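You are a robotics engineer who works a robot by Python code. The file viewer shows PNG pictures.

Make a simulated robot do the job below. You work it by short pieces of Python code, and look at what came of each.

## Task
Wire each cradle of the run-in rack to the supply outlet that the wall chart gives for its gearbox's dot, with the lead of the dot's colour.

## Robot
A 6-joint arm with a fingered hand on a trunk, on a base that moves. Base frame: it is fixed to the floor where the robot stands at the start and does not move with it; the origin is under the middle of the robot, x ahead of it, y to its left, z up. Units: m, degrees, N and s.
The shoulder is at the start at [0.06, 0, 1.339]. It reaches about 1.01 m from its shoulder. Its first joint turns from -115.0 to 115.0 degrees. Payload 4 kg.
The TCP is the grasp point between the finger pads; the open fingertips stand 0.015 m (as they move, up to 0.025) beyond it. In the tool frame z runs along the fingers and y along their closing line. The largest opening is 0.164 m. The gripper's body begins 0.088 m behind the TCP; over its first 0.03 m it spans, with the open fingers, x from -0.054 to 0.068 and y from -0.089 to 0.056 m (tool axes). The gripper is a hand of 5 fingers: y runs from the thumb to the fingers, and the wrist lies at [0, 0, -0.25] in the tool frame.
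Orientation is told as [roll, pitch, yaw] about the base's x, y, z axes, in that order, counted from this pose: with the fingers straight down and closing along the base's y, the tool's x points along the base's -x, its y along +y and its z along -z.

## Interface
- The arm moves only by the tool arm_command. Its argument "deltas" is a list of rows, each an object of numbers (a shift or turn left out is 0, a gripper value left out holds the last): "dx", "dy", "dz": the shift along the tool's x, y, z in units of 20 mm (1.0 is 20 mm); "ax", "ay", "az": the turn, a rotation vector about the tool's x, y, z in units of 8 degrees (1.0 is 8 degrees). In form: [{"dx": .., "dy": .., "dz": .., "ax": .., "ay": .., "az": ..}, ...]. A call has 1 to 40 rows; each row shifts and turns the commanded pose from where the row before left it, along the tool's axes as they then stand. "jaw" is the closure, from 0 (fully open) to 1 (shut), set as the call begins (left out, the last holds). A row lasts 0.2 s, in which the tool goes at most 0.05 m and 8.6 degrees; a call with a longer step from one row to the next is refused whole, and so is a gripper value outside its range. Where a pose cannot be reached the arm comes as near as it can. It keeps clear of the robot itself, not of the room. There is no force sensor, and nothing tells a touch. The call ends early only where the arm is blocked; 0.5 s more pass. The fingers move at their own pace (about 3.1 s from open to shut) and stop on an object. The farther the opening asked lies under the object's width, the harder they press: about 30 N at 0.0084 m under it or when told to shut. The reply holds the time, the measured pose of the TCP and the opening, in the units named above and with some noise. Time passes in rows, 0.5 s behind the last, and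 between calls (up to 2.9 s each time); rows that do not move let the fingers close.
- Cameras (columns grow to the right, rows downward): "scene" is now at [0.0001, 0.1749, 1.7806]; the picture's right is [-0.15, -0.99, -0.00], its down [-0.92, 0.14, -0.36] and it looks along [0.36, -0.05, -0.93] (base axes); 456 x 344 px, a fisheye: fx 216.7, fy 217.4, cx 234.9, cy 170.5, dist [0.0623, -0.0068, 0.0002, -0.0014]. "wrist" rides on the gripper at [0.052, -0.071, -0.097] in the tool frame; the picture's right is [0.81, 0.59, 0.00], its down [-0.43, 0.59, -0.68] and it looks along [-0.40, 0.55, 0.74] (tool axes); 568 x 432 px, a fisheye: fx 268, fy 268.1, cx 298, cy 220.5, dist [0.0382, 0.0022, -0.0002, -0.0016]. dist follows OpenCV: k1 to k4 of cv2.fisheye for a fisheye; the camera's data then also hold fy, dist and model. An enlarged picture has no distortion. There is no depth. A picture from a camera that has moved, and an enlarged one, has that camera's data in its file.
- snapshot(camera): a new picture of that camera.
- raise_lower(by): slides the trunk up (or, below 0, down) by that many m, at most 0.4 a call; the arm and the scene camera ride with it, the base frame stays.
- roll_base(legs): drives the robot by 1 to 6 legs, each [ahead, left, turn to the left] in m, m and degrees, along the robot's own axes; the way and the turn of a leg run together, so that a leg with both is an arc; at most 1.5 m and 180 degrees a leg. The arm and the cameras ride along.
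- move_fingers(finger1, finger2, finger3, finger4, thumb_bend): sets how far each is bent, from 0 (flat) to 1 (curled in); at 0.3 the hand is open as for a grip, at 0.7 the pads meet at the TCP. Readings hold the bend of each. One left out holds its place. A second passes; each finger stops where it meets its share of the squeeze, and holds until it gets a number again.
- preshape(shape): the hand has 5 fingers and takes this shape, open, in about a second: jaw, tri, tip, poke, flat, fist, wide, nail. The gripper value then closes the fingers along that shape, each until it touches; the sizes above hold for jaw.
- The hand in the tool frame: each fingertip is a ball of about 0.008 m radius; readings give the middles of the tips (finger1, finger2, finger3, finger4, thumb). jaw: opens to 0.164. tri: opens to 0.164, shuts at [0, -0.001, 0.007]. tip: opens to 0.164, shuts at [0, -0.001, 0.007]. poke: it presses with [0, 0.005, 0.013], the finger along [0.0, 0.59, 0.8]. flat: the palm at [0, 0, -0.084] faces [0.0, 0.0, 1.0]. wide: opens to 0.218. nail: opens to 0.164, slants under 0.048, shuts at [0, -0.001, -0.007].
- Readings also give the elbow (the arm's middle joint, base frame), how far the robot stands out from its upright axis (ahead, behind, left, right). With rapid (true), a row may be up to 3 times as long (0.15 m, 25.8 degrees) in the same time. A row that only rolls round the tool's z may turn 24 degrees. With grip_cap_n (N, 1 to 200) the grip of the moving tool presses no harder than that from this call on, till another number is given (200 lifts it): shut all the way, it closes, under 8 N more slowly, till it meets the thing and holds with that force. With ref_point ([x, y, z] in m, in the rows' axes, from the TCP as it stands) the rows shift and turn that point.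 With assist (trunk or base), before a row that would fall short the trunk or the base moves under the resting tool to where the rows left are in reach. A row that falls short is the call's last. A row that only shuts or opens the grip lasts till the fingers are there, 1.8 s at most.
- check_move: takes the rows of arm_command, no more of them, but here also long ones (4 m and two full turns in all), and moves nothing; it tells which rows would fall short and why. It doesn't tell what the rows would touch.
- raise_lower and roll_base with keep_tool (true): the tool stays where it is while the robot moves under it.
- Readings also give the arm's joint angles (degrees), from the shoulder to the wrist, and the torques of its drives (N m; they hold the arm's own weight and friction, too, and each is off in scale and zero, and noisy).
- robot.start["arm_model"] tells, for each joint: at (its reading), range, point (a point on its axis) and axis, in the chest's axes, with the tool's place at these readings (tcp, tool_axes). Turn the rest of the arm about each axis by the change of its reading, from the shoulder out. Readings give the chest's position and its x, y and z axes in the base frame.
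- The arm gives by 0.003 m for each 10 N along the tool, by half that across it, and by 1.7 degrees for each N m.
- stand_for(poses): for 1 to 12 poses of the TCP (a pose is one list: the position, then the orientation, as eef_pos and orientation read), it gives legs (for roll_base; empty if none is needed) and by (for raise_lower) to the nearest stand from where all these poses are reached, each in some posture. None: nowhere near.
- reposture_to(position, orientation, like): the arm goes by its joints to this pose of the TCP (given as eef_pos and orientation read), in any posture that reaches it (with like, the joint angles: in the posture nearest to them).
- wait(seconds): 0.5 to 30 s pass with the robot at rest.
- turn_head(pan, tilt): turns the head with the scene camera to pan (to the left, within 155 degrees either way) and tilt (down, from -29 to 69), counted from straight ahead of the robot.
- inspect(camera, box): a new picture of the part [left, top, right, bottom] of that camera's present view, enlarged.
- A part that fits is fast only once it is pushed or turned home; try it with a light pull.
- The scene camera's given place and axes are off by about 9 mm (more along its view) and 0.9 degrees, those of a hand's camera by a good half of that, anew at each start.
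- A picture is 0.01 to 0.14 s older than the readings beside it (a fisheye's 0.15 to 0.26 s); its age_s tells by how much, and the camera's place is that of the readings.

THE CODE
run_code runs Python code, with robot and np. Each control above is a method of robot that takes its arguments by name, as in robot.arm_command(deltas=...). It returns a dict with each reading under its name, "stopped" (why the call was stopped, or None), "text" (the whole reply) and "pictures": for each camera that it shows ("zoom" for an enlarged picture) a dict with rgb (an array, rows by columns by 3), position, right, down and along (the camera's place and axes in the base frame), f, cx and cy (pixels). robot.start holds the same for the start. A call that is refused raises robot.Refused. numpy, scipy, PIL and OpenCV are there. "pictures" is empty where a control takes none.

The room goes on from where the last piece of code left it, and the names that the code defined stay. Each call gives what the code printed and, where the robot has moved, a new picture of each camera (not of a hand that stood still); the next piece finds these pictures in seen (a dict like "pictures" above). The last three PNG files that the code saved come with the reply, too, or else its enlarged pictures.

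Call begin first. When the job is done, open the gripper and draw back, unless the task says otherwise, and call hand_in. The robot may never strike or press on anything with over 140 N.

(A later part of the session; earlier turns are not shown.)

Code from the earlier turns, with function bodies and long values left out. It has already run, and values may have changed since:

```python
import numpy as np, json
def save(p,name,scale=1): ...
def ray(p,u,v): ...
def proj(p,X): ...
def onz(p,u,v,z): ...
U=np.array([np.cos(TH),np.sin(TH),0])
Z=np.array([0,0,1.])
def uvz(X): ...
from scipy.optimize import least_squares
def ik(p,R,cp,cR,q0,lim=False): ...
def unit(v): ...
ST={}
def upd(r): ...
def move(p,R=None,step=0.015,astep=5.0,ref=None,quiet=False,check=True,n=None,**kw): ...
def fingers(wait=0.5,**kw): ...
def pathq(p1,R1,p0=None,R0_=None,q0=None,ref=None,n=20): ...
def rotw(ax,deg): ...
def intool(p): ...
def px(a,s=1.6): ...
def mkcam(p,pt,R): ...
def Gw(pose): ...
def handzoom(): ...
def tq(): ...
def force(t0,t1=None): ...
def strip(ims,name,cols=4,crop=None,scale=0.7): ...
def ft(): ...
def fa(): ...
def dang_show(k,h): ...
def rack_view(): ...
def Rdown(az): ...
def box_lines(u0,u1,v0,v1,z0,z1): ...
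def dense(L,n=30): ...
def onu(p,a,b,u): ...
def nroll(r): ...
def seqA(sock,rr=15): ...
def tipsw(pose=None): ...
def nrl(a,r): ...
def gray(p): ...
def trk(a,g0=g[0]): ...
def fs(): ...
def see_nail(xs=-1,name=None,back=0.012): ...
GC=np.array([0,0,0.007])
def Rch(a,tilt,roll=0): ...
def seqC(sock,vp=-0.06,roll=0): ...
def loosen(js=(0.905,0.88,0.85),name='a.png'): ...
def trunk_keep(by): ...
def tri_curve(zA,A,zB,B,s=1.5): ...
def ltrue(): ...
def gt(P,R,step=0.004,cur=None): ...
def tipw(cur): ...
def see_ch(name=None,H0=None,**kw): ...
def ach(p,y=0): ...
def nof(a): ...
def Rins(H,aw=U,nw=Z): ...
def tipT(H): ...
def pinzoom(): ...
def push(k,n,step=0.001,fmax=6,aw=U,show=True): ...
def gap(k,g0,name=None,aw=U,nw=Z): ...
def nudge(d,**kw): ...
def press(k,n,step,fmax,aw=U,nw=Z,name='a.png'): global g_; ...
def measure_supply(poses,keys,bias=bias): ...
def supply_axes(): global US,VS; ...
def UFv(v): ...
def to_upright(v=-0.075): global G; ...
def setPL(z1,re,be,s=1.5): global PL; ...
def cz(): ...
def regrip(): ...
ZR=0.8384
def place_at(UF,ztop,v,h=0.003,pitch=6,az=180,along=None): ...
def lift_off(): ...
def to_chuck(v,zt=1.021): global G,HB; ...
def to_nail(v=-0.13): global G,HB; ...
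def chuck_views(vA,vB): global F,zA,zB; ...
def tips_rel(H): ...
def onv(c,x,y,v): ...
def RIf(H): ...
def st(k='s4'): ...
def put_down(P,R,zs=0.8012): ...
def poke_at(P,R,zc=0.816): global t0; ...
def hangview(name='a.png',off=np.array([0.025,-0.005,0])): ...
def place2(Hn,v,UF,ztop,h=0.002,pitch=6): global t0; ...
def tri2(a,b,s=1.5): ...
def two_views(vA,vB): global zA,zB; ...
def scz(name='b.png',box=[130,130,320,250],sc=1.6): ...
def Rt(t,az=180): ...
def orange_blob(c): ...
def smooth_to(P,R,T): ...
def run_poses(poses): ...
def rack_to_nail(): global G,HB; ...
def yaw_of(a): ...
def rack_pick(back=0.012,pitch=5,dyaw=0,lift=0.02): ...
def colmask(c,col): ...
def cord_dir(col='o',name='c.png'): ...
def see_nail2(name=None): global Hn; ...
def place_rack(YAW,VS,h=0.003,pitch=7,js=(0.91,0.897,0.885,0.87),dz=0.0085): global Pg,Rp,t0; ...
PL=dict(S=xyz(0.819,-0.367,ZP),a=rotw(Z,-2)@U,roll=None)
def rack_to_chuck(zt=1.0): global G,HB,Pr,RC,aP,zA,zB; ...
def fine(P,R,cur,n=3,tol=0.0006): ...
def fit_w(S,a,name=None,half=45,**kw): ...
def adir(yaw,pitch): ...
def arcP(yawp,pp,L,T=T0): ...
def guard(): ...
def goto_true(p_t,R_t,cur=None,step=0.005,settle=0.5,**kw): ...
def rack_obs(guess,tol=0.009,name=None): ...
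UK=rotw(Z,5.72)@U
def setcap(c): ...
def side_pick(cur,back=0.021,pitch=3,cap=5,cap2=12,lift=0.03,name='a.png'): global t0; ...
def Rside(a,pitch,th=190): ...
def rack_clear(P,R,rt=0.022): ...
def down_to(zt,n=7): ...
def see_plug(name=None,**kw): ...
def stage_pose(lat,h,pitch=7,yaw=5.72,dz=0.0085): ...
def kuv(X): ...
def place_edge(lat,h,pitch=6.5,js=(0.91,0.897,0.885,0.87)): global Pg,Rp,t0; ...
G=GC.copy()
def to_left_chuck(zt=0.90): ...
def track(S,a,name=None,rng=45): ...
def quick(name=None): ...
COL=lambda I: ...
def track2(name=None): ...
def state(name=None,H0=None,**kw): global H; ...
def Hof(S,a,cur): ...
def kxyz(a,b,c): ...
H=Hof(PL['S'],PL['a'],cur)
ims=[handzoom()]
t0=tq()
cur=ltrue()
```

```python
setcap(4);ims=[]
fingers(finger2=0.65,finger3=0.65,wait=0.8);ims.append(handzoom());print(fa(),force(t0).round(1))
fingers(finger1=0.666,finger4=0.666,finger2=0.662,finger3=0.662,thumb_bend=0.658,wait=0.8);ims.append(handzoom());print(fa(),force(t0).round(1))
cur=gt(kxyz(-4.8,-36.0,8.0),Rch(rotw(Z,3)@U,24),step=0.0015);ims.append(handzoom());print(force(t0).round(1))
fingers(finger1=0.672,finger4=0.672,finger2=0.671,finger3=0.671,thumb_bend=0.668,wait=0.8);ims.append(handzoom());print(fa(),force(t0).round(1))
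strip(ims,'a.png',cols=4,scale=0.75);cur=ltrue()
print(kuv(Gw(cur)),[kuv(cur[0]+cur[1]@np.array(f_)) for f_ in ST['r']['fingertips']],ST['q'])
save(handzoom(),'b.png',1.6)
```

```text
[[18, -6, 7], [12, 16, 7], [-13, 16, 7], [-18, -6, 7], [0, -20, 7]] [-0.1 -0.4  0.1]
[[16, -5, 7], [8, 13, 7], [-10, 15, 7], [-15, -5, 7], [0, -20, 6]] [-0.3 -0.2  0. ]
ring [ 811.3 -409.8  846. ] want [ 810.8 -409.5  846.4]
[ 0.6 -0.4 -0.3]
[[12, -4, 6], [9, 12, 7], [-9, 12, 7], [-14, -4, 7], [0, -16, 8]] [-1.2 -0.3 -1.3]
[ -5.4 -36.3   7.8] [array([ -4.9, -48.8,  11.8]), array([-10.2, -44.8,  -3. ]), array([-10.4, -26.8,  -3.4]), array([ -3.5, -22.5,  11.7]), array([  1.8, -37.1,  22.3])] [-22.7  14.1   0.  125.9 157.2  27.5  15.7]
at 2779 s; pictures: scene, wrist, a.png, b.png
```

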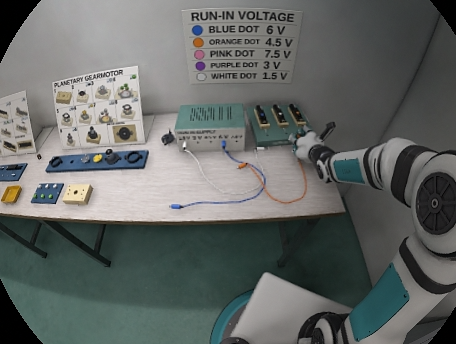

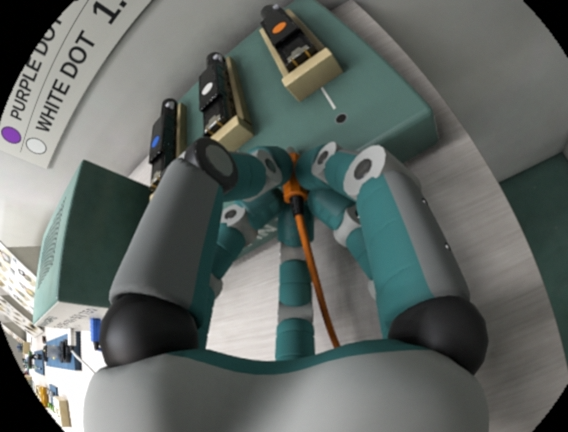

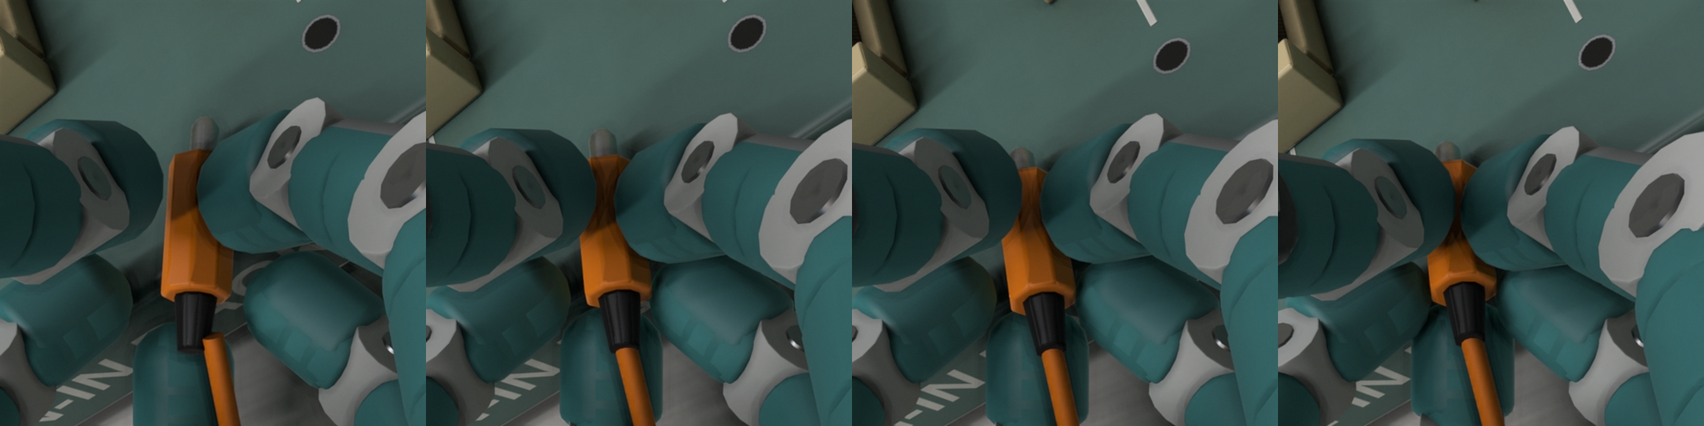

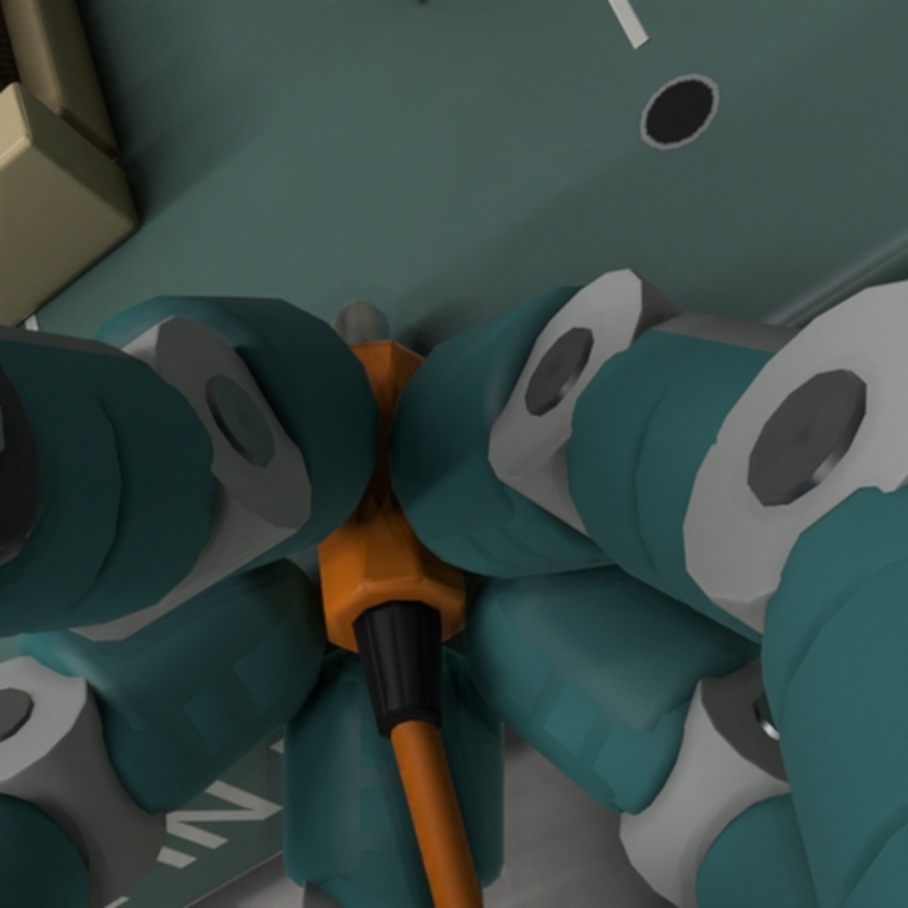

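```python
ims=[]
fingers(finger2=0.71,finger3=0.71,thumb_bend=0.71,wait=1.5);ims.append(handzoom());print(fa(),ST['r']['bend'],force(t0).round(1))
move(ST['cp_']+0.004*Z-0.001*UK,step=0.0015,quiet=True);move(ST['cp_']+0.010*Z,step=0.003,quiet=True);upd(robot.wait(seconds=0.5));ims.append(handzoom());print(fa())
setcap(8);fingers(finger2=0.71,finger3=0.71,thumb_bend=0.71,wait=1.0);ims.append(handzoom());print(fa())
fingers(finger1=0.58,finger4=0.58,wait=1.0);ims.append(handzoom());print(fa())
strip(ims,'a.png',cols=4,scale=0.75)
a_=unit([0.12,-np.sin(np.radians(20)),np.cos(np.radians(20))])
cur=state('b.png',dict(S=GC+0.022*a_,a=a_,roll=None),asig=(6,6),rng_px=40)
```

```text
[[12, -4, 6], [8, 12, 8], [-9, 13, 8], [-14, -4, 7], [-1, -12, 8]] [0.67, 0.66, 0.66, 0.67, 0.69] [-0.9 -0.4  0.6]
[[13, -3, 8], [9, 13, 8], [-10, 14, 9], [-14, -4, 7], [0, -7, 7]]
[[13, -3, 8], [8, 11, 8], [-11, 15, 10], [-14, -4, 7], [0, -7, 5]]
[[18, -7, 6], [8, 11, 8], [-11, 15, 10], [-17, -5, 7], [1, -7, 6]]
in chuck: shoulder ahead 17.5 up -1.2 x -0.4 pitch 15.8 yaw 10.2 roll -19 score 10.0 16
1 along -18.5 up -10.1 side 8.0 perp 12.9
2 along -20.7 up -13.3 side -10.7 perp 17.0
4 along -16.2 up 8.2 side 1.4 perp 8.3
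   ring [ -5.7 -35.6  21.1] S [ 11.1 -39.1  17.4] rear [-13.9 -33.4  21. ] yaw -7.2 pitch -8.0
at 2788 s; pictures: scene, wrist, a.png, b.png
```

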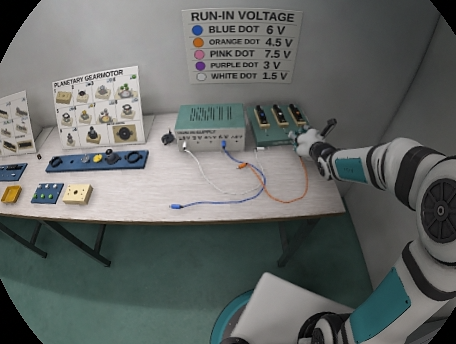

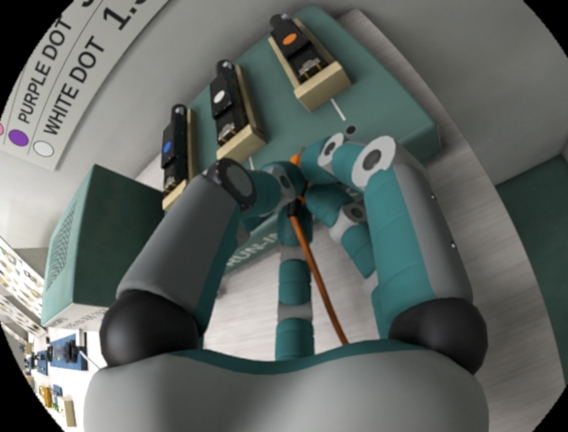

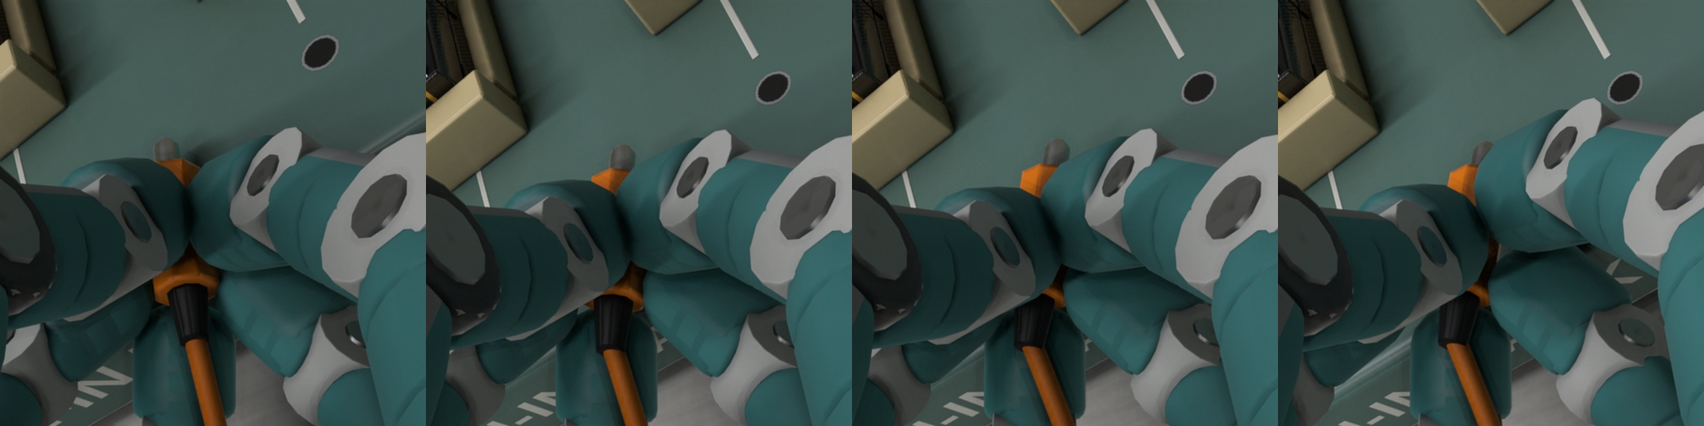

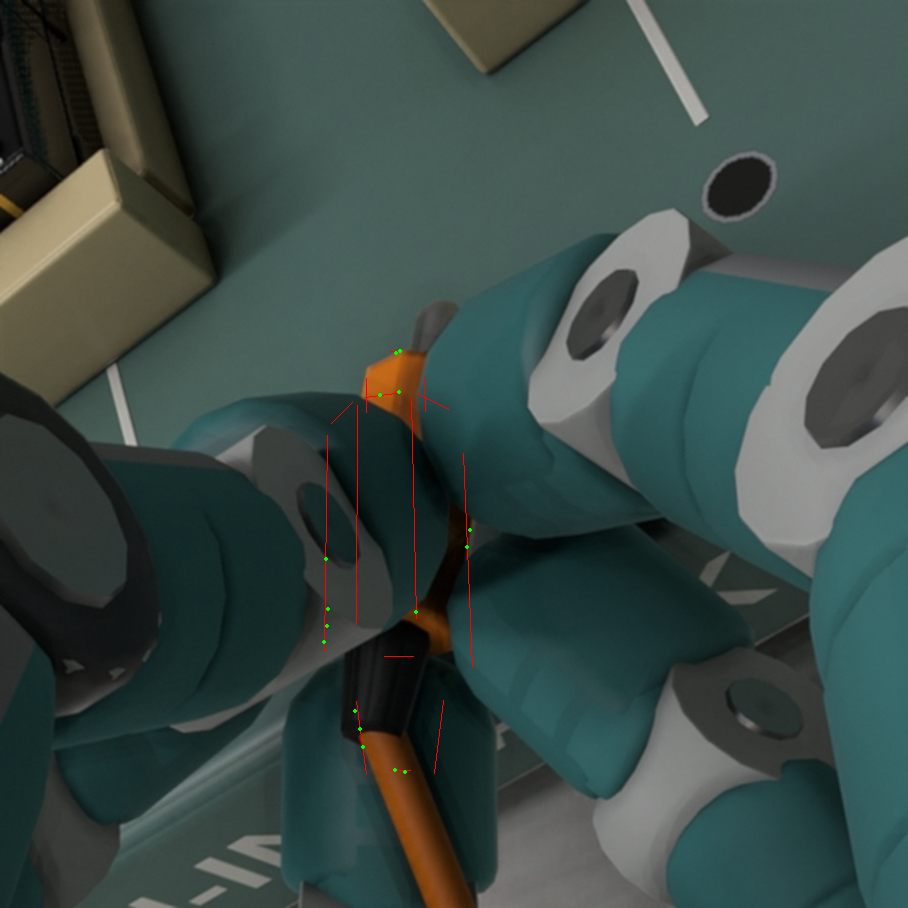

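```python
ims=[]
fingers(finger1=0.45,finger4=0.45,wait=3.0);ims.append(handzoom());print(fa(),ST['r']['bend'])
setcap(200)
for s_ in (0.33,0.67,1.0):
    fingers(thumb_bend=0.709+(0.685-0.709)*s_,finger2=0.680+(0.686-0.680)*s_,finger3=0.659+(0.686-0.659)*s_,wait=0.5);ims.append(handzoom());print(ft(),ST['r']['bend'])
strip(ims,'a.png',cols=4,scale=0.75)
a_=unit([0.2,-np.sin(np.radians(12)),np.cos(np.radians(12))])
cur=state('b.png',dict(S=GC+0.023*a_,a=a_,roll=None),asig=(6,6),rng_px=45,rots=(-12,-9,-6,-3,0,3,6,9,12))
```

```text
[[22, -7, 7], [8, 11, 8], [-11, 15, 10], [-22, -7, 7], [0, -6, 6]] [0.62, 0.67, 0.63, 0.62, 0.7]
[[7.4, 10.3, 7.3], [-9.6, 13.0, 5.5], [0.3, -8.0, 6.6]] [0.45, 0.68, 0.66, 0.45, 0.7]
[[7.4, 10.3, 7.3], [-8.5, 11.1, 6.9], [-0.6, -10.1, 7.1]] [0.45, 0.68, 0.67, 0.45, 0.69]
[[8.0, 9.6, 7.4], [-6.3, 9.7, 6.9], [0.2, -12.0, 7.0]] [0.45, 0.68, 0.68, 0.45, 0.68]
in chuck: shoulder ahead 19.7 up 0.1 x 0.5 pitch 10.9 yaw 9.6 roll -14 score 15.4 27
1 along -19.8 up -9.8 side 7.4 perp 12.3
2 along -22.7 up -9.4 side -6.6 perp 11.5
4 along -17.4 up 11.7 side -0.3 perp 11.7
   ring [ -5.7 -35.6  21.1] S [ 13.  -40.2  16.9] rear [-11.7 -34.7  22.6] yaw -6.8 pitch -12.8
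at 2798 s; pictures: scene, wrist, a.png, b.png
```

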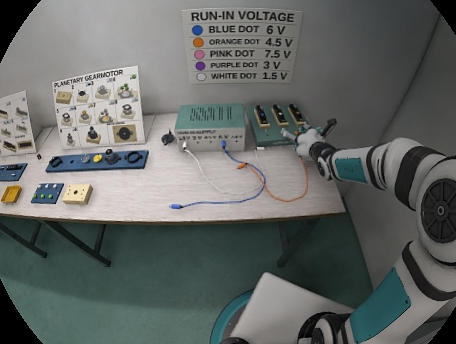

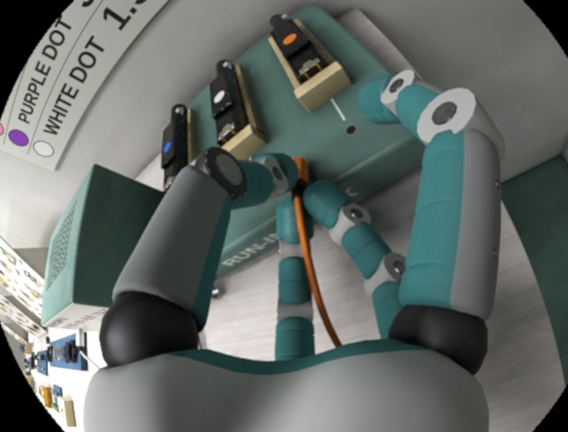

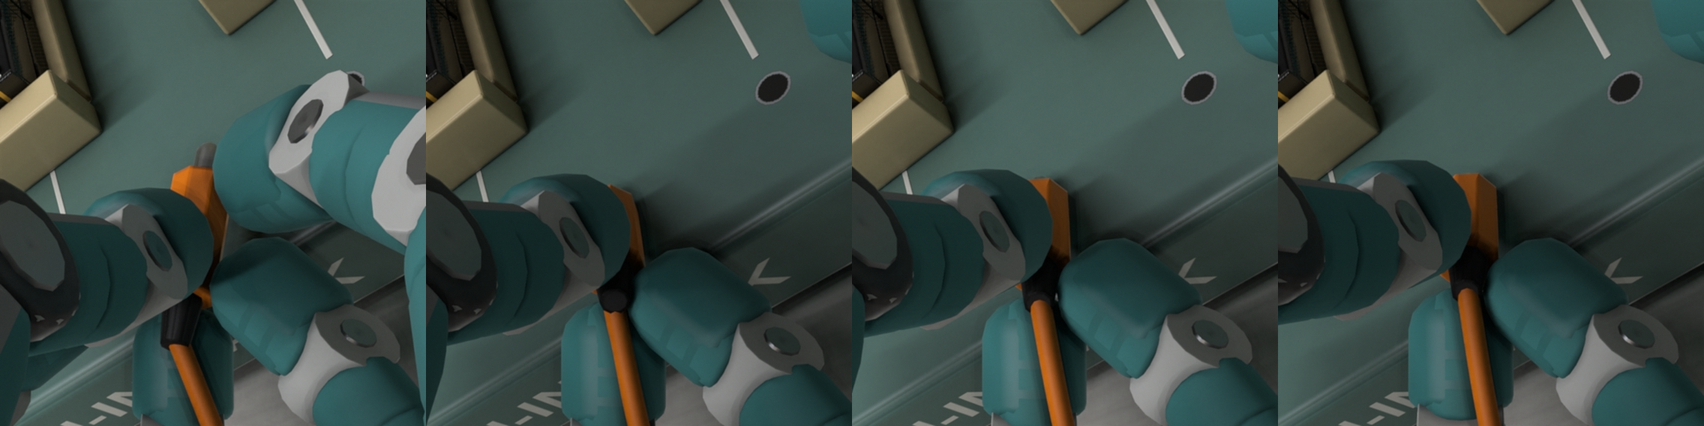

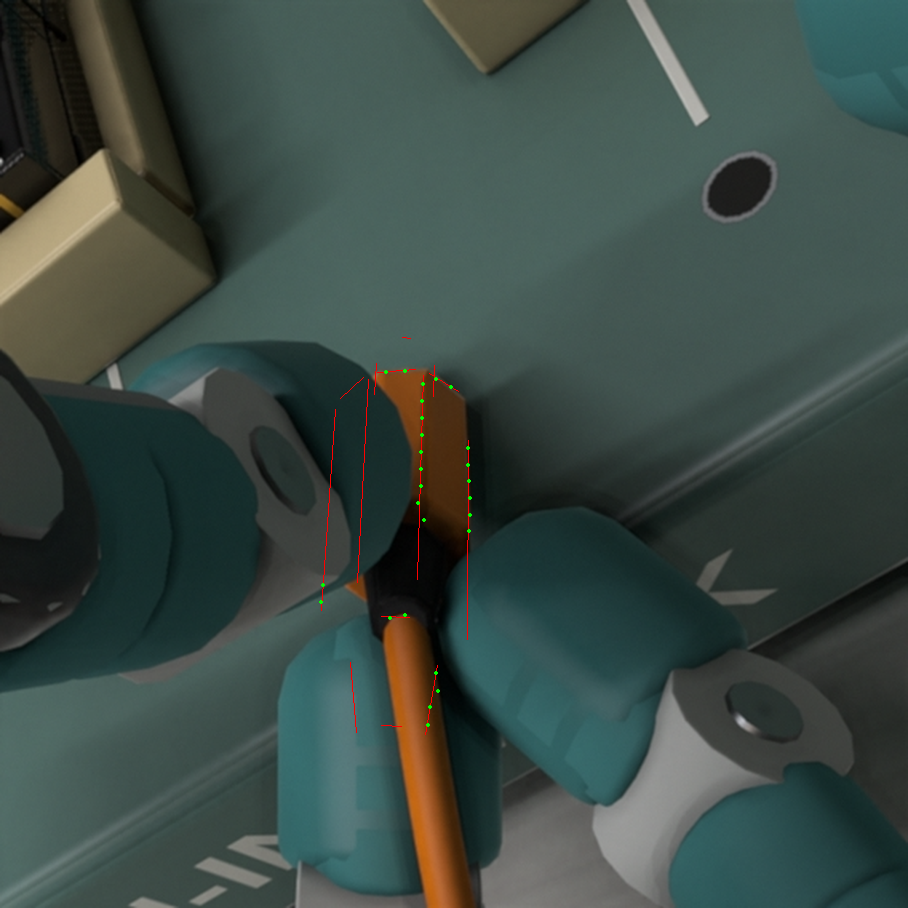

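```python
a_=unit([0.06,np.sin(np.radians(3)),np.cos(np.radians(3))])
cur=state('b.png',dict(S=GC+0.031*a_,a=a_,roll=None),asig=(5,5),rng_px=30,rots=(-6,-3,0,3,6))
print(kuv(cur[0]+cur[1]@tipT(H)))
```

```text
in chuck: shoulder ahead 27.3 up 0.3 x 0.7 pitch -2.8 yaw -0.1 roll -16 score 14.0 21
1 along -26.5 up -9.8 side 7.3 perp 12.3
2 along -26.9 up -10.0 side -7.0 perp 12.2
4 along -27.9 up 11.7 side -0.5 perp 11.7
   ring [ -5.7 -35.6  21.1] S [ 18.8 -37.4   9.1] rear [ -4.4 -36.3  20.7] yaw 3.1 pitch -26.7
[ 27.1 -37.8   4.9]
at 2798 s; pictures: b.png
```

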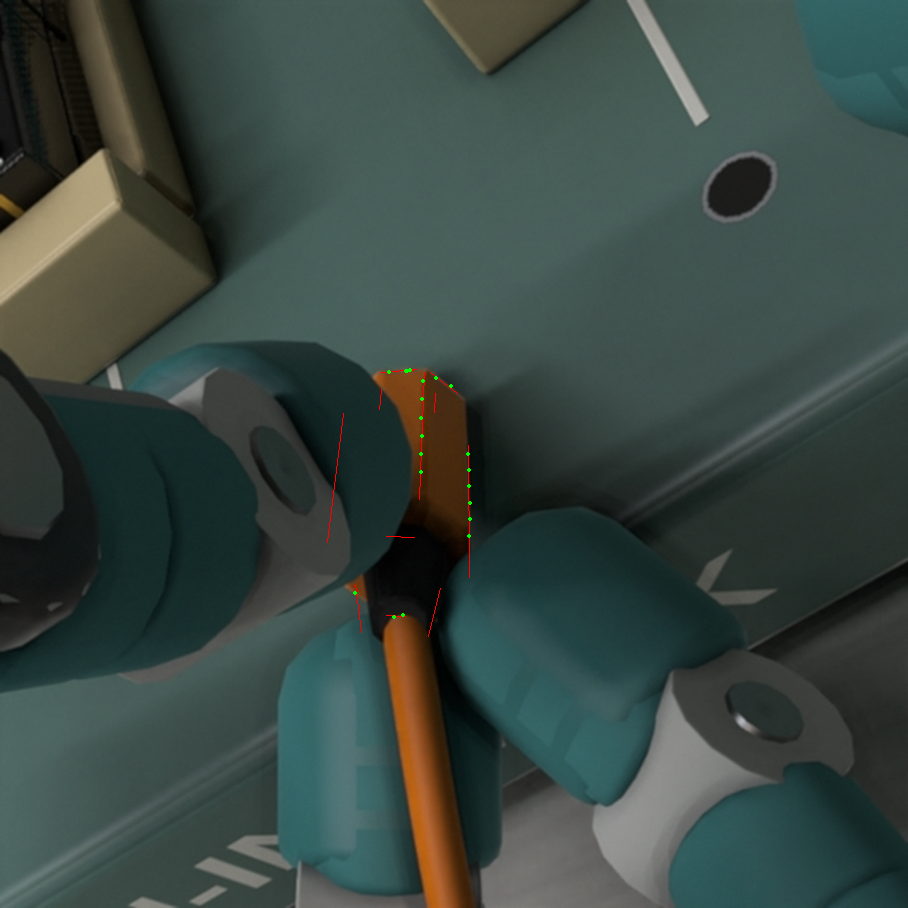

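```python
TIP=kxyz(28.5,-37.7,2.4)
def arcT(yaw,pitch,L):
    T_=TIP.copy();T_[2]=ZR+0.0027*np.cos(np.radians(pitch));return T_-L*adir(yaw,pitch)
print(kuv(arcT(3,29.5,0.039)))
plan_=[(4,38,0.0385),(7,48,0.038),(11,58,0.037),(15,68,0.036),(17,75,0.035)]
q_=ST['q'].copy()
for yw_,pp_,L_ in plan_:
    R_=Rch(rotw(Z,yw_)@U,pp_);q_=ik(arcT(yw_,pp_,L_)-R_@G,R_,ST['cp'],ST['cR'],q_)[0];print(q_.round(0))
fingers(finger1=0.64,finger4=0.64,wait=0.5);fingers(finger1=0.668,finger4=0.668,wait=0.5);print(fa())
ims=[handzoom()];t0=tq();cur=ltrue()
for yw_,pp_,L_ in plan_[:3]:
    R_=Rch(rotw(Z,yw_)@U,pp_);P_=arcT(yw_,pp_,L_)
    if pathq(P_-R_@G,R_,ref=G)['j6']<5: raise RuntimeError('wrist')
    cur=gt(P_,R_,step=0.002,cur=cur);ims.append(handzoom());print(ST['q'],force(t0).round(1),ft())
strip(ims,'a.png',cols=4,scale=0.75)
```

```text
[ -5.4 -36.1  21.6]
[-23.  11.   0. 117.  87.   9.  86.]
[-23.  13.   0. 108.  31.  20. 140.]
[-23.  18.   0.  97.  18.  36. 149.]
[-24.  24.   0.  85.  11.  51. 152.]
[-25.  30.   0.  76.   7.  61. 154.]
[[15, -4, 7], [8, 10, 7], [-6, 10, 7], [-15, -5, 7], [0, -12, 7]]
ring [ 813.5 -410.2  864.9] want [ 813.8 -410.   864.2]
[-23.   11.1   0.  117.   89.4   9.6  83.6] [-2.4  3.9  0.4] [[8.0, 9.6, 7.4], [-6.3, 9.7, 6.9], [0.2, -12.0, 7.0]]
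ring [ 817.8 -411.2  869. ] want [ 818.8 -410.9  868.4]
[-23.   13.4   0.  107.8  29.   20.1 141.2] [-10.3   3.2   1.7] [[8.0, 9.6, 7.4], [-6.3, 9.7, 6.9], [0.2, -12.0, 7.0]]
ring [ 826.1 -411.9  871.2] want [ 824.8 -411.6  871.2]
[-22.7  18.2   0.   97.   18.1  35.4 148.5] [-7.6  1.8 -0.8] [[8.0, 9.6, 7.4], [-6.3, 9.7, 6.9], [0.2, -12.0, 7.0]]
at 2806 s; pictures: scene, wrist, a.png
```

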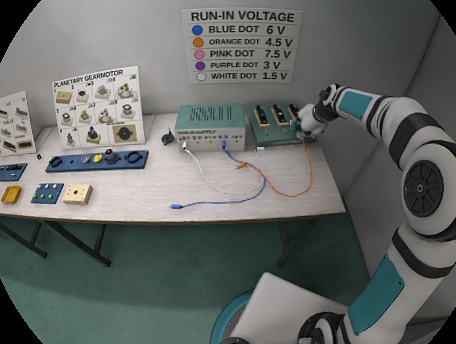

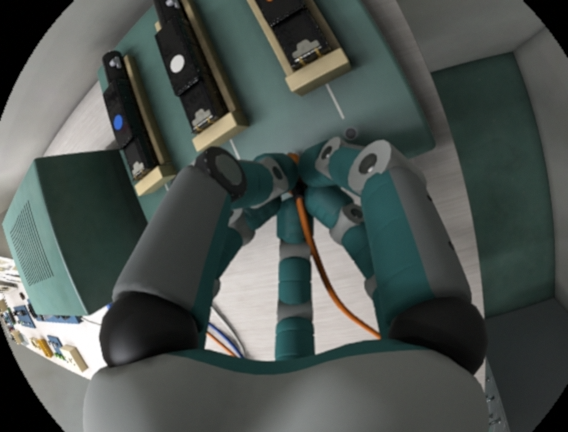

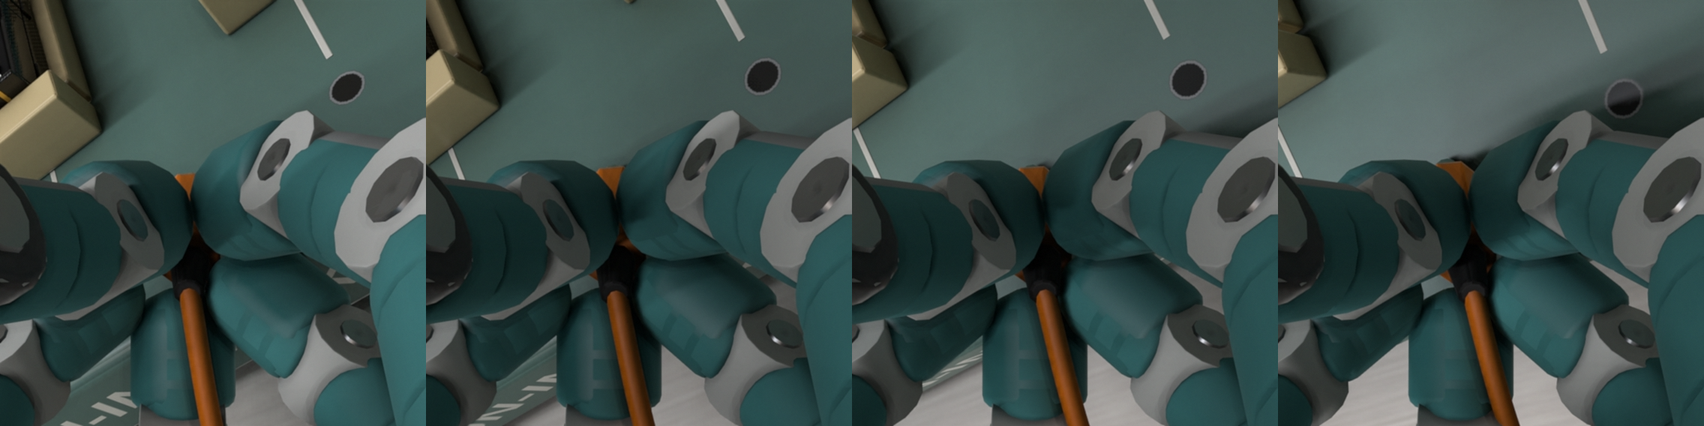

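```python
ims=[]
for yw_,pp_,L_ in ((14,66,0.0368),(16,73,0.0368)):
    R_=Rch(rotw(Z,yw_)@U,pp_);cur=gt(arcT(yw_,pp_,L_),R_,step=0.002,cur=cur)
ims.append(handzoom())
fingers(finger2=0.673,finger3=0.673,thumb_bend=0.671,wait=0.5);print(fa());t0=tq();ims.append(handzoom())
for i_ in range(7):
    nudge(0.001*adir(16,73));cur=ltrue();F_=force(t0);print(kuv(Gw(cur)),F_.round(1))
    if i_ in (2,): ims.append(handzoom())
    if Gw(cur)[2]-ZR<0.0308 or F_[2]>4: break
ims.append(handzoom());print(fa());strip(ims,'a.png',cols=4,scale=0.75);save(ims[-1],'b.png',1.6)
```

```text
ring [ 828.9 -411.3  873. ] want [ 829.5 -411.5  873.1]
ring [ 832.9 -410.9  872.8] want [ 833.7 -410.8  874.4]
[[15, -4, 7], [8, 10, 6], [-9, 12, 7], [-15, -5, 7], [0, -14, 6]]
[ 18.4 -39.6  34.4] [ 0.2  0.2 -0.3]
[ 18.6 -40.   33. ] [-0.7 -0.2  0.3]
[ 18.5 -40.1  32.8] [-0.7  0.2  0.4]
[ 19.  -39.6  31.7] [-0.7 -0.   0.5]
[ 19.2 -39.4  31.7] [ 0.   0.  -0.5]
[ 19.2 -39.2  30.5] [-0.5  0.   0.2]
[[15, -4, 7], [8, 10, 6], [-7, 12, 7], [-15, -5, 7], [0, -14, 6]]
at 2814 s; pictures: scene, wrist, a.png, b.png
```

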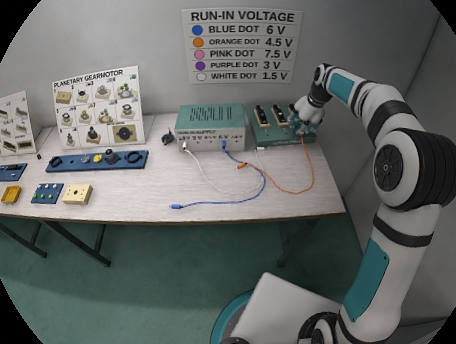

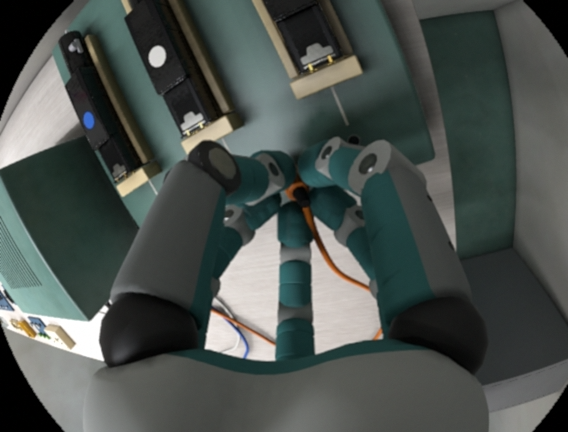

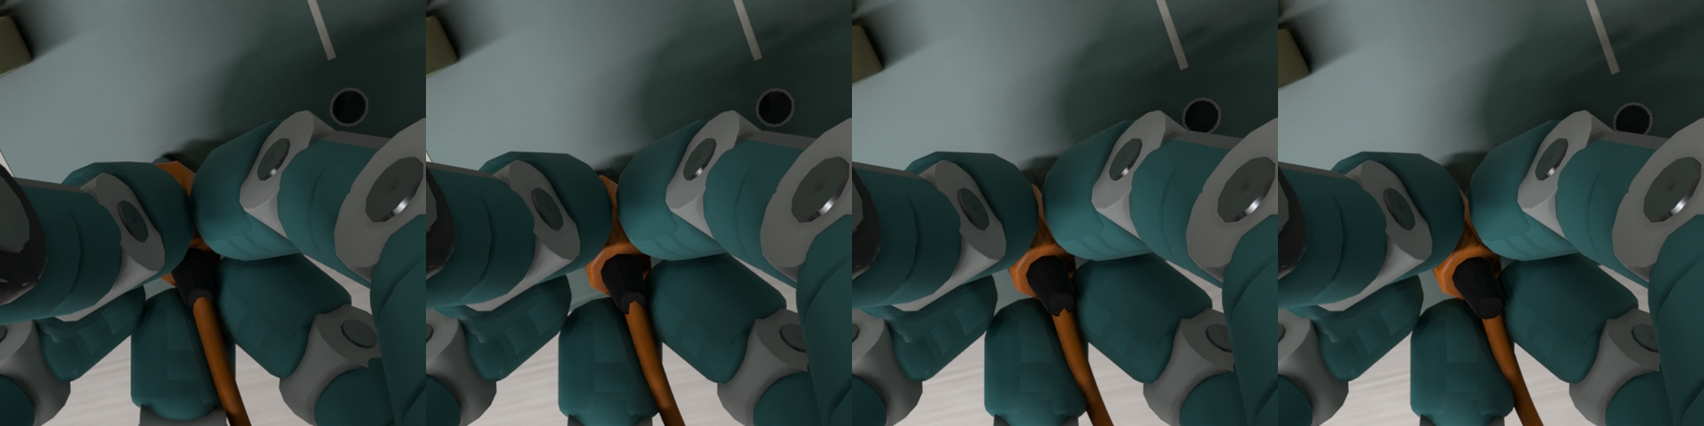

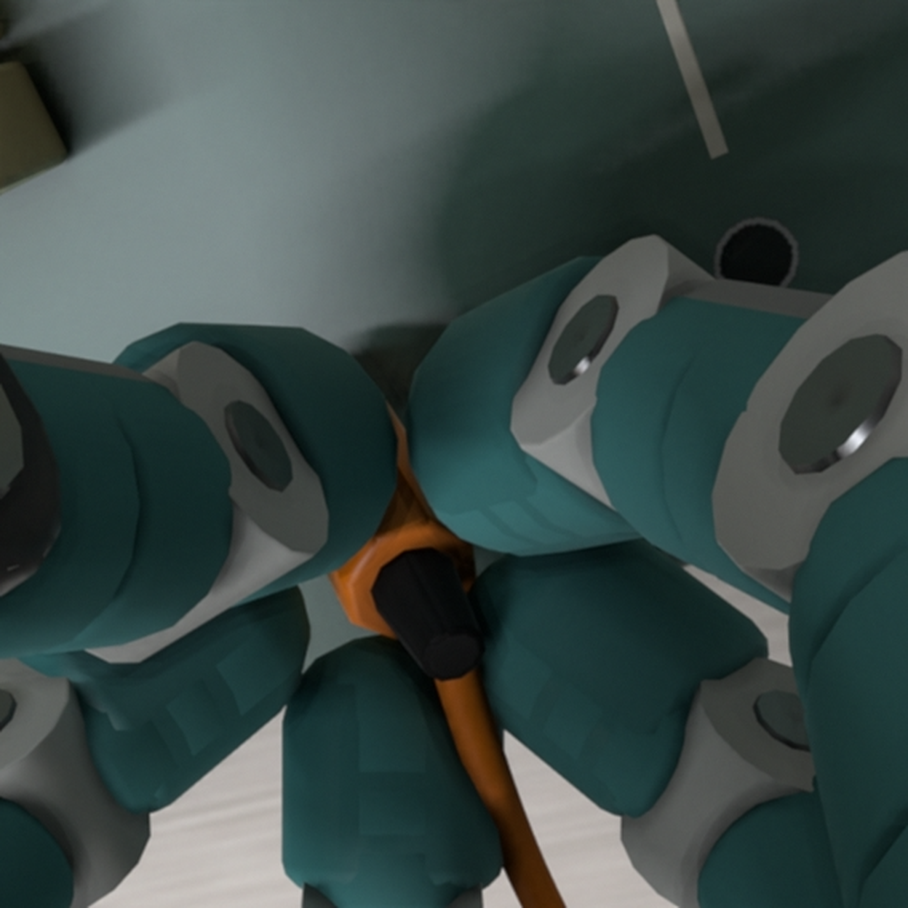

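```python
def from_boot(pix,cur,C=np.array([0,0.0003,0.0068]),zt=None,s=None,z=None):
    """plug through the ring centre C, boot end seen at pix (1.6x handzoom); tip on the rack top or shoulder s ahead"""
    z=intool(handzoom()) if z is None else z;o,d=ray(z,*px(pix,1.6))
    def f(x):
        E=o+x[0]*d;a=unit(C-E);T_=E+0.0451*a
        if s is not None: return [(E+0.0358*a-C)@a-s]
        aw=cur[1]@a;return [(cur[0]+cur[1]@T_)[2]-ZR-0.002*np.sqrt(1-aw[2]**2)]
    t=least_squares(f,[(C-o)@d-0.012]).x[0];E=o+t*d;a=unit(C-E);S=E+0.0358*a
    print('ahead %.1f pitch %.1f yaw %.1f'%((S-GC)@a*1000,np.degrees(np.arctan2(-a[1],a[2])),np.degrees(np.arcsin(a[0]))),'tip',kuv(cur[0]+cur[1]@(S+0.0093*a)))
    return dict(S=S,a=a,roll=None)
H=from_boot((452,655),cur)
z2=intool(handzoom());print([(np.array(proj(z2,X_))+.5)*1.6 for X_ in (H['S']-0.0259*H['a'],H['S'],tipT(H))])
```

```text
ahead 24.0 pitch 7.5 yaw -23.8 tip [ 29.  -23.6   2.7]
[array([403.426 , 601.3779]), array([297.5807, 484.6448]), array([265.8491, 449.6491])]
at 2814 s; pictures: 5705_zoom.png, 5706_zoom.png
```

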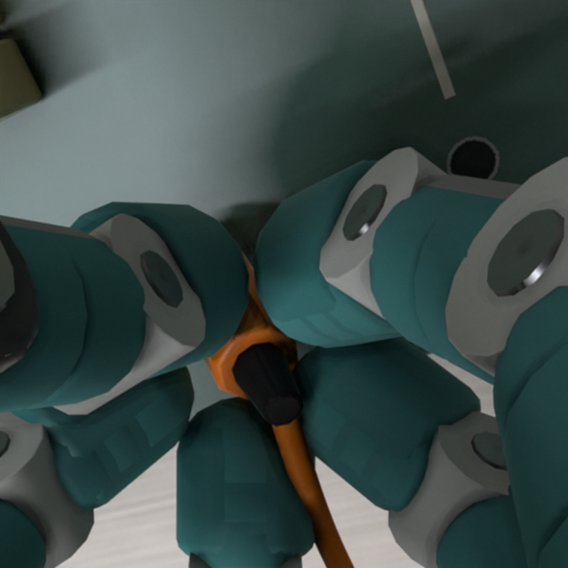

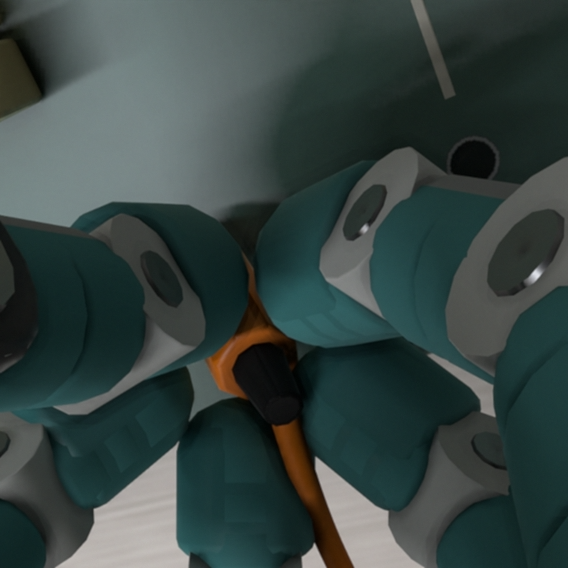

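```python
ims=[]
cur=gt(kxyz(18.5,-34,30.0),Rch(rotw(Z,16)@U,77),step=0.0015);ims.append(handzoom())
cur=gt(kxyz(18.0,-29,30.0),Rch(rotw(Z,16)@U,81),step=0.0015,cur=cur);ims.append(handzoom());print(ST['q'],fa())
strip(ims,'a.png',cols=2,scale=1.6)
```

```text
ring [ 834.4 -405.2  867.3] want [ 833.7 -405.2  868.4]
ring [ 832.8 -400.3  870.2] want [ 832.7 -400.2  868.4]
[-26.5  33.3   0.   69.5   3.3  68.8 158.4] [[15, -4, 7], [9, 11, 6], [-7, 12, 7], [-15, -5, 7], [0, -14, 6]]
at 2817 s; pictures: scene, wrist, a.png
```

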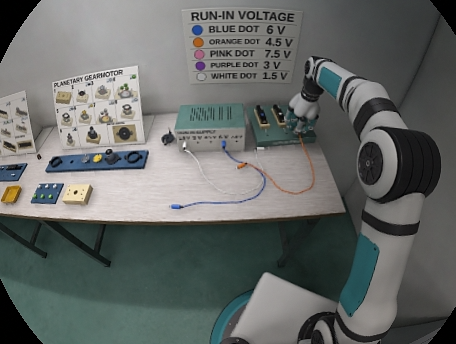

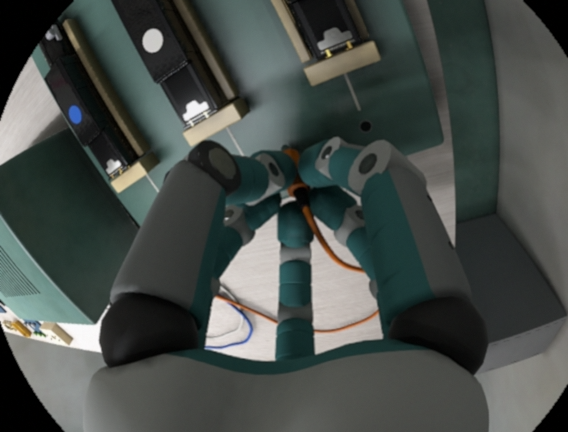

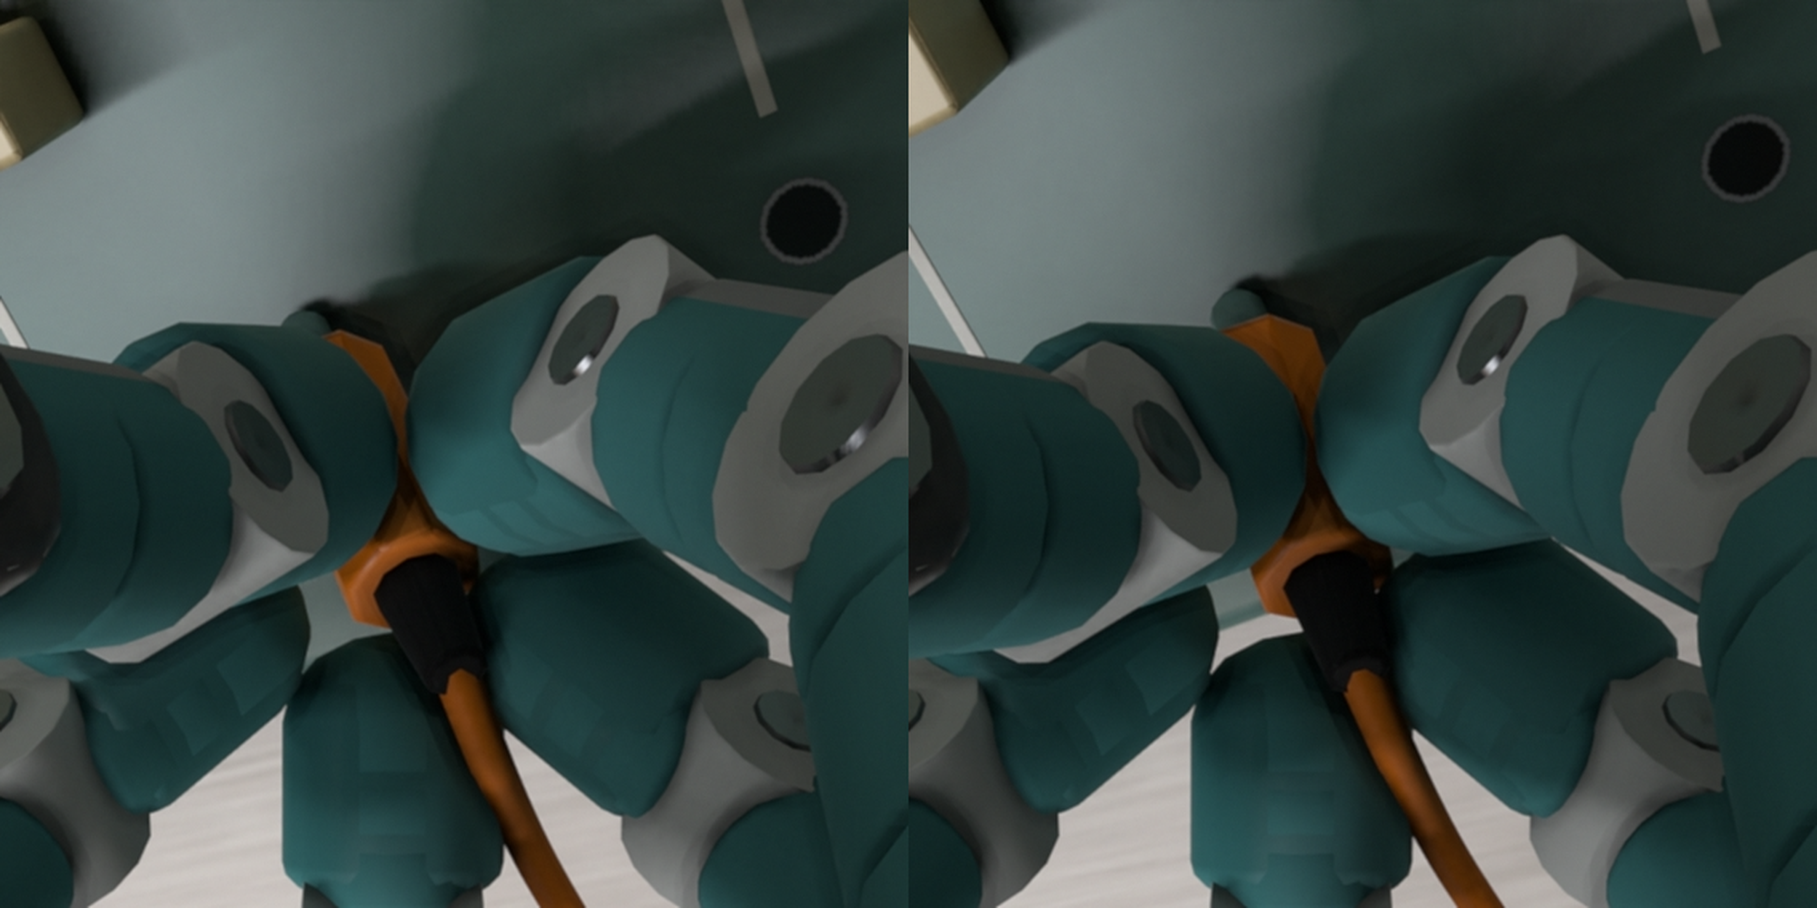

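```python
def from_tip(pix,cur,C=np.array([0.0003,0.0006,0.0068])):
    z=mkcam(handzoom(),*cur);T_=onz(z,*px(pix,1.6),ZR+0.0022);Tt=cur[1].T@(T_-cur[0]);a=unit(Tt-C);S=Tt-0.0078*a
    print('ahead %.1f pitch %.1f yaw %.1f'%((S-GC)@a*1000,np.degrees(np.arctan2(-a[1],a[2])),np.degrees(np.arcsin(a[0]))),'tip',kuv(T_))
    print([((np.array(proj(intool(z),X_))+.5)*1.6).round(0) for X_ in (S-0.0358*a,S-0.0259*a,S)])
    return dict(S=S,a=a,roll=None),T_
H,T_=from_tip((334,318),cur)
def cage_pose(T_,R,p,yw,ahead):
    a=np.array([np.sin(np.radians(yw)),-np.cos(np.radians(yw))*np.sin(np.radians(p)),np.cos(np.radians(yw))*np.cos(np.radians(p))]);return T_-(ahead+0.0078)*(R@a),R@a
R_=Rch(rotw(Z,16)@U,83);P_,aw_=cage_pose(T_,R_,15,5,0.0225);print(kuv(P_),uvz(aw_))
cur=gt(P_,R_,step=0.001,cur=cur);cur=gt(P_,R_,step=0.001,cur=cur);save(handzoom(),'a.png',1.6);print(ST['q'],fa())
```

```text
ahead 25.5 pitch 19.3 yaw 0.2 tip [ 33.1 -26.8   2.2]
[array([423., 688.]), array([401., 594.]), array([348., 377.])]
[ 21.6 -26.3  30.2] [ 0.3827  0.0191 -0.9237]
ring [ 835.7 -397.9  867.5] want [ 836.  -397.2  868.6]
ring [ 835.4 -396.8  868.3] want [ 836.  -397.2  868.6]
[-27.2  35.3   0.   66.3   2.4  71.7 159.9] [[15, -4, 7], [8, 12, 7], [-7, 12, 7], [-15, -5, 7], [0, -15, 6]]
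at 2820 s; pictures: scene, wrist, a.png
```

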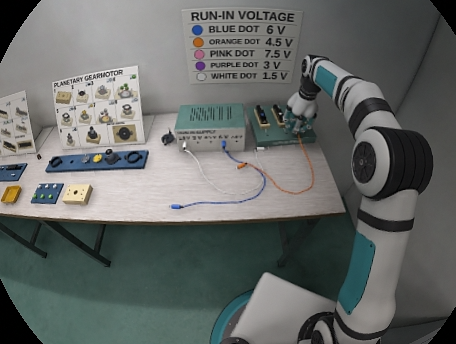

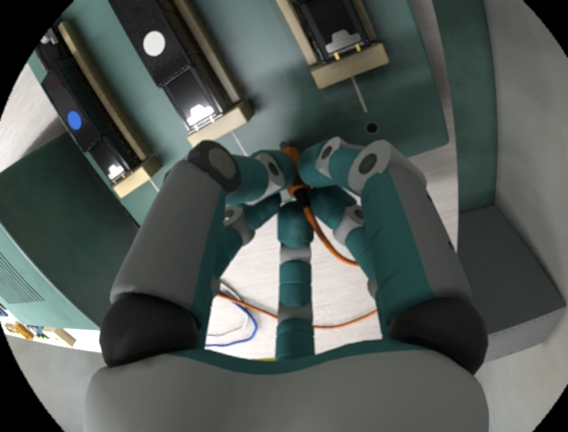

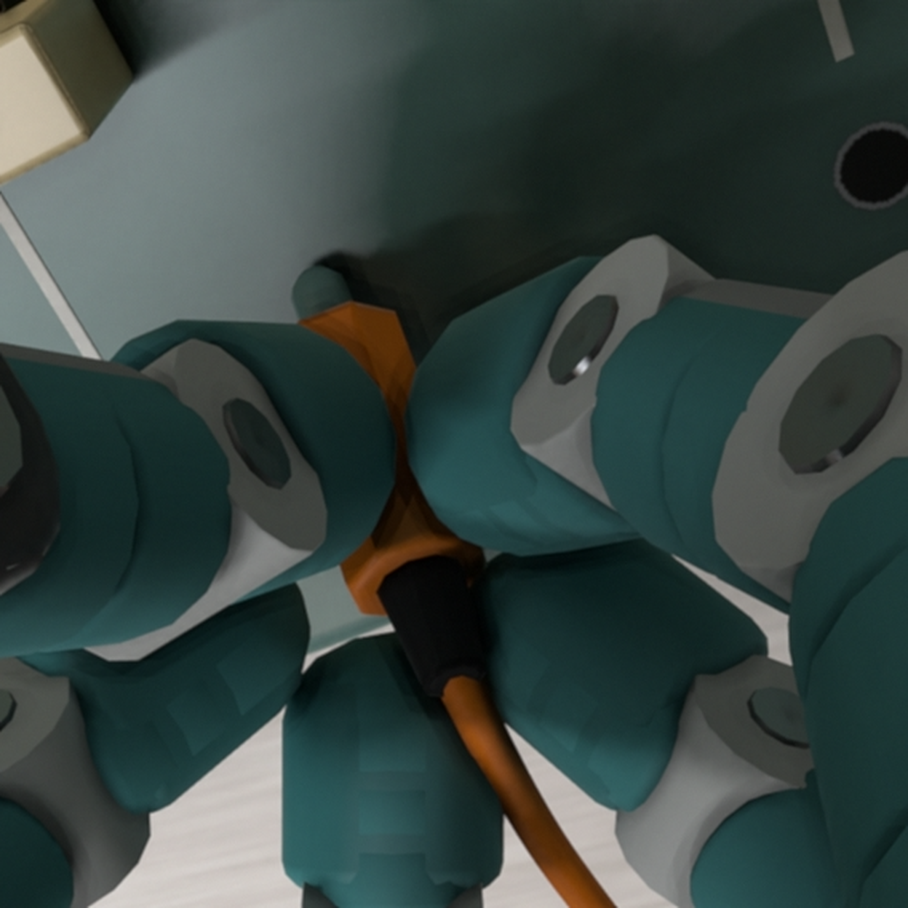

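```python
H,T_=from_tip((325,300),cur)
trunk_keep(0.05);cur=ltrue();print(kuv(Gw(cur)));ims=[handzoom()]
R_=Rch(rotw(Z,17)@U,86);P_,aw_=cage_pose(T_,R_,12,2,0.026);print(kuv(P_),uvz(aw_));cur=gt(P_,R_,step=0.001,cur=cur);ims.append(handzoom())
R_=Rch(rotw(Z,17)@U,88);P_,aw_=cage_pose(T_,R_,5,3,0.0255);print(kuv(P_),uvz(aw_));cur=gt(P_,R_,step=0.001,cur=cur);ims.append(handzoom());t0=tq()
for i_ in range(7):
    nudge(0.001*aw_);cur=ltrue();F_=force(t0);print(kuv(Gw(cur)),F_.round(1))
    if Gw(cur)[2]-ZR<0.0305 or F_[2]>4: break
ims.append(handzoom());print(fa(),ST['q']);strip(ims,'a.png',cols=4,scale=0.75);save(ims[-1],'b.png',1.6)
```

```text
ahead 24.6 pitch 25.0 yaw 2.2 tip [ 37.8 -24.5   2.2]
[array([429., 703.]), array([403., 602.]), array([342., 365.])]
trunk 0.952 [array([ 0.2, -1.3, -1.8]), array([-0.2,  0.2, -0.3])] [-27.1  36.9   0.   70.7   2.5  65.8 159.6] [ 0.4086 -0.3795  1.2101]
[ 21.5 -25.5  30. ]
[ 28.4 -25.2  34.7] [ 0.2736  0.0472 -0.9607]
ring [ 842.3 -395.6  873.9] want [ 842.7 -395.4  873.1]
[ 33.5 -23.6  35.2] [ 0.1317 -0.0145 -0.9912]
ring [ 849.2 -393.5  873.2] want [ 847.6 -393.3  873.6]
[ 34.7 -24.6  32.5] [-0.2 -0.1 -0.4]
[ 35.1 -23.5  31.6] [-0.3 -0.   0.1]
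[ 34.9 -23.9  31.8] [ 0.1 -0.1  0. ]
[ 35.9 -24.   30.8] [-0.4 -0.1  0.7]
[ 36.3 -23.7  30.6] [ 0.2 -0.1  0.1]
[ 35.3 -23.7  29.1] [-0.  -0.1  0. ]
[[15, -4, 7], [8, 12, 7], [-7, 12, 7], [-15, -5, 7], [-1, -15, 7]] [-28.1  43.3   0.   60.    0.8  74.5 160.2]
at 2830 s; pictures: scene, wrist, a.png, b.png
```

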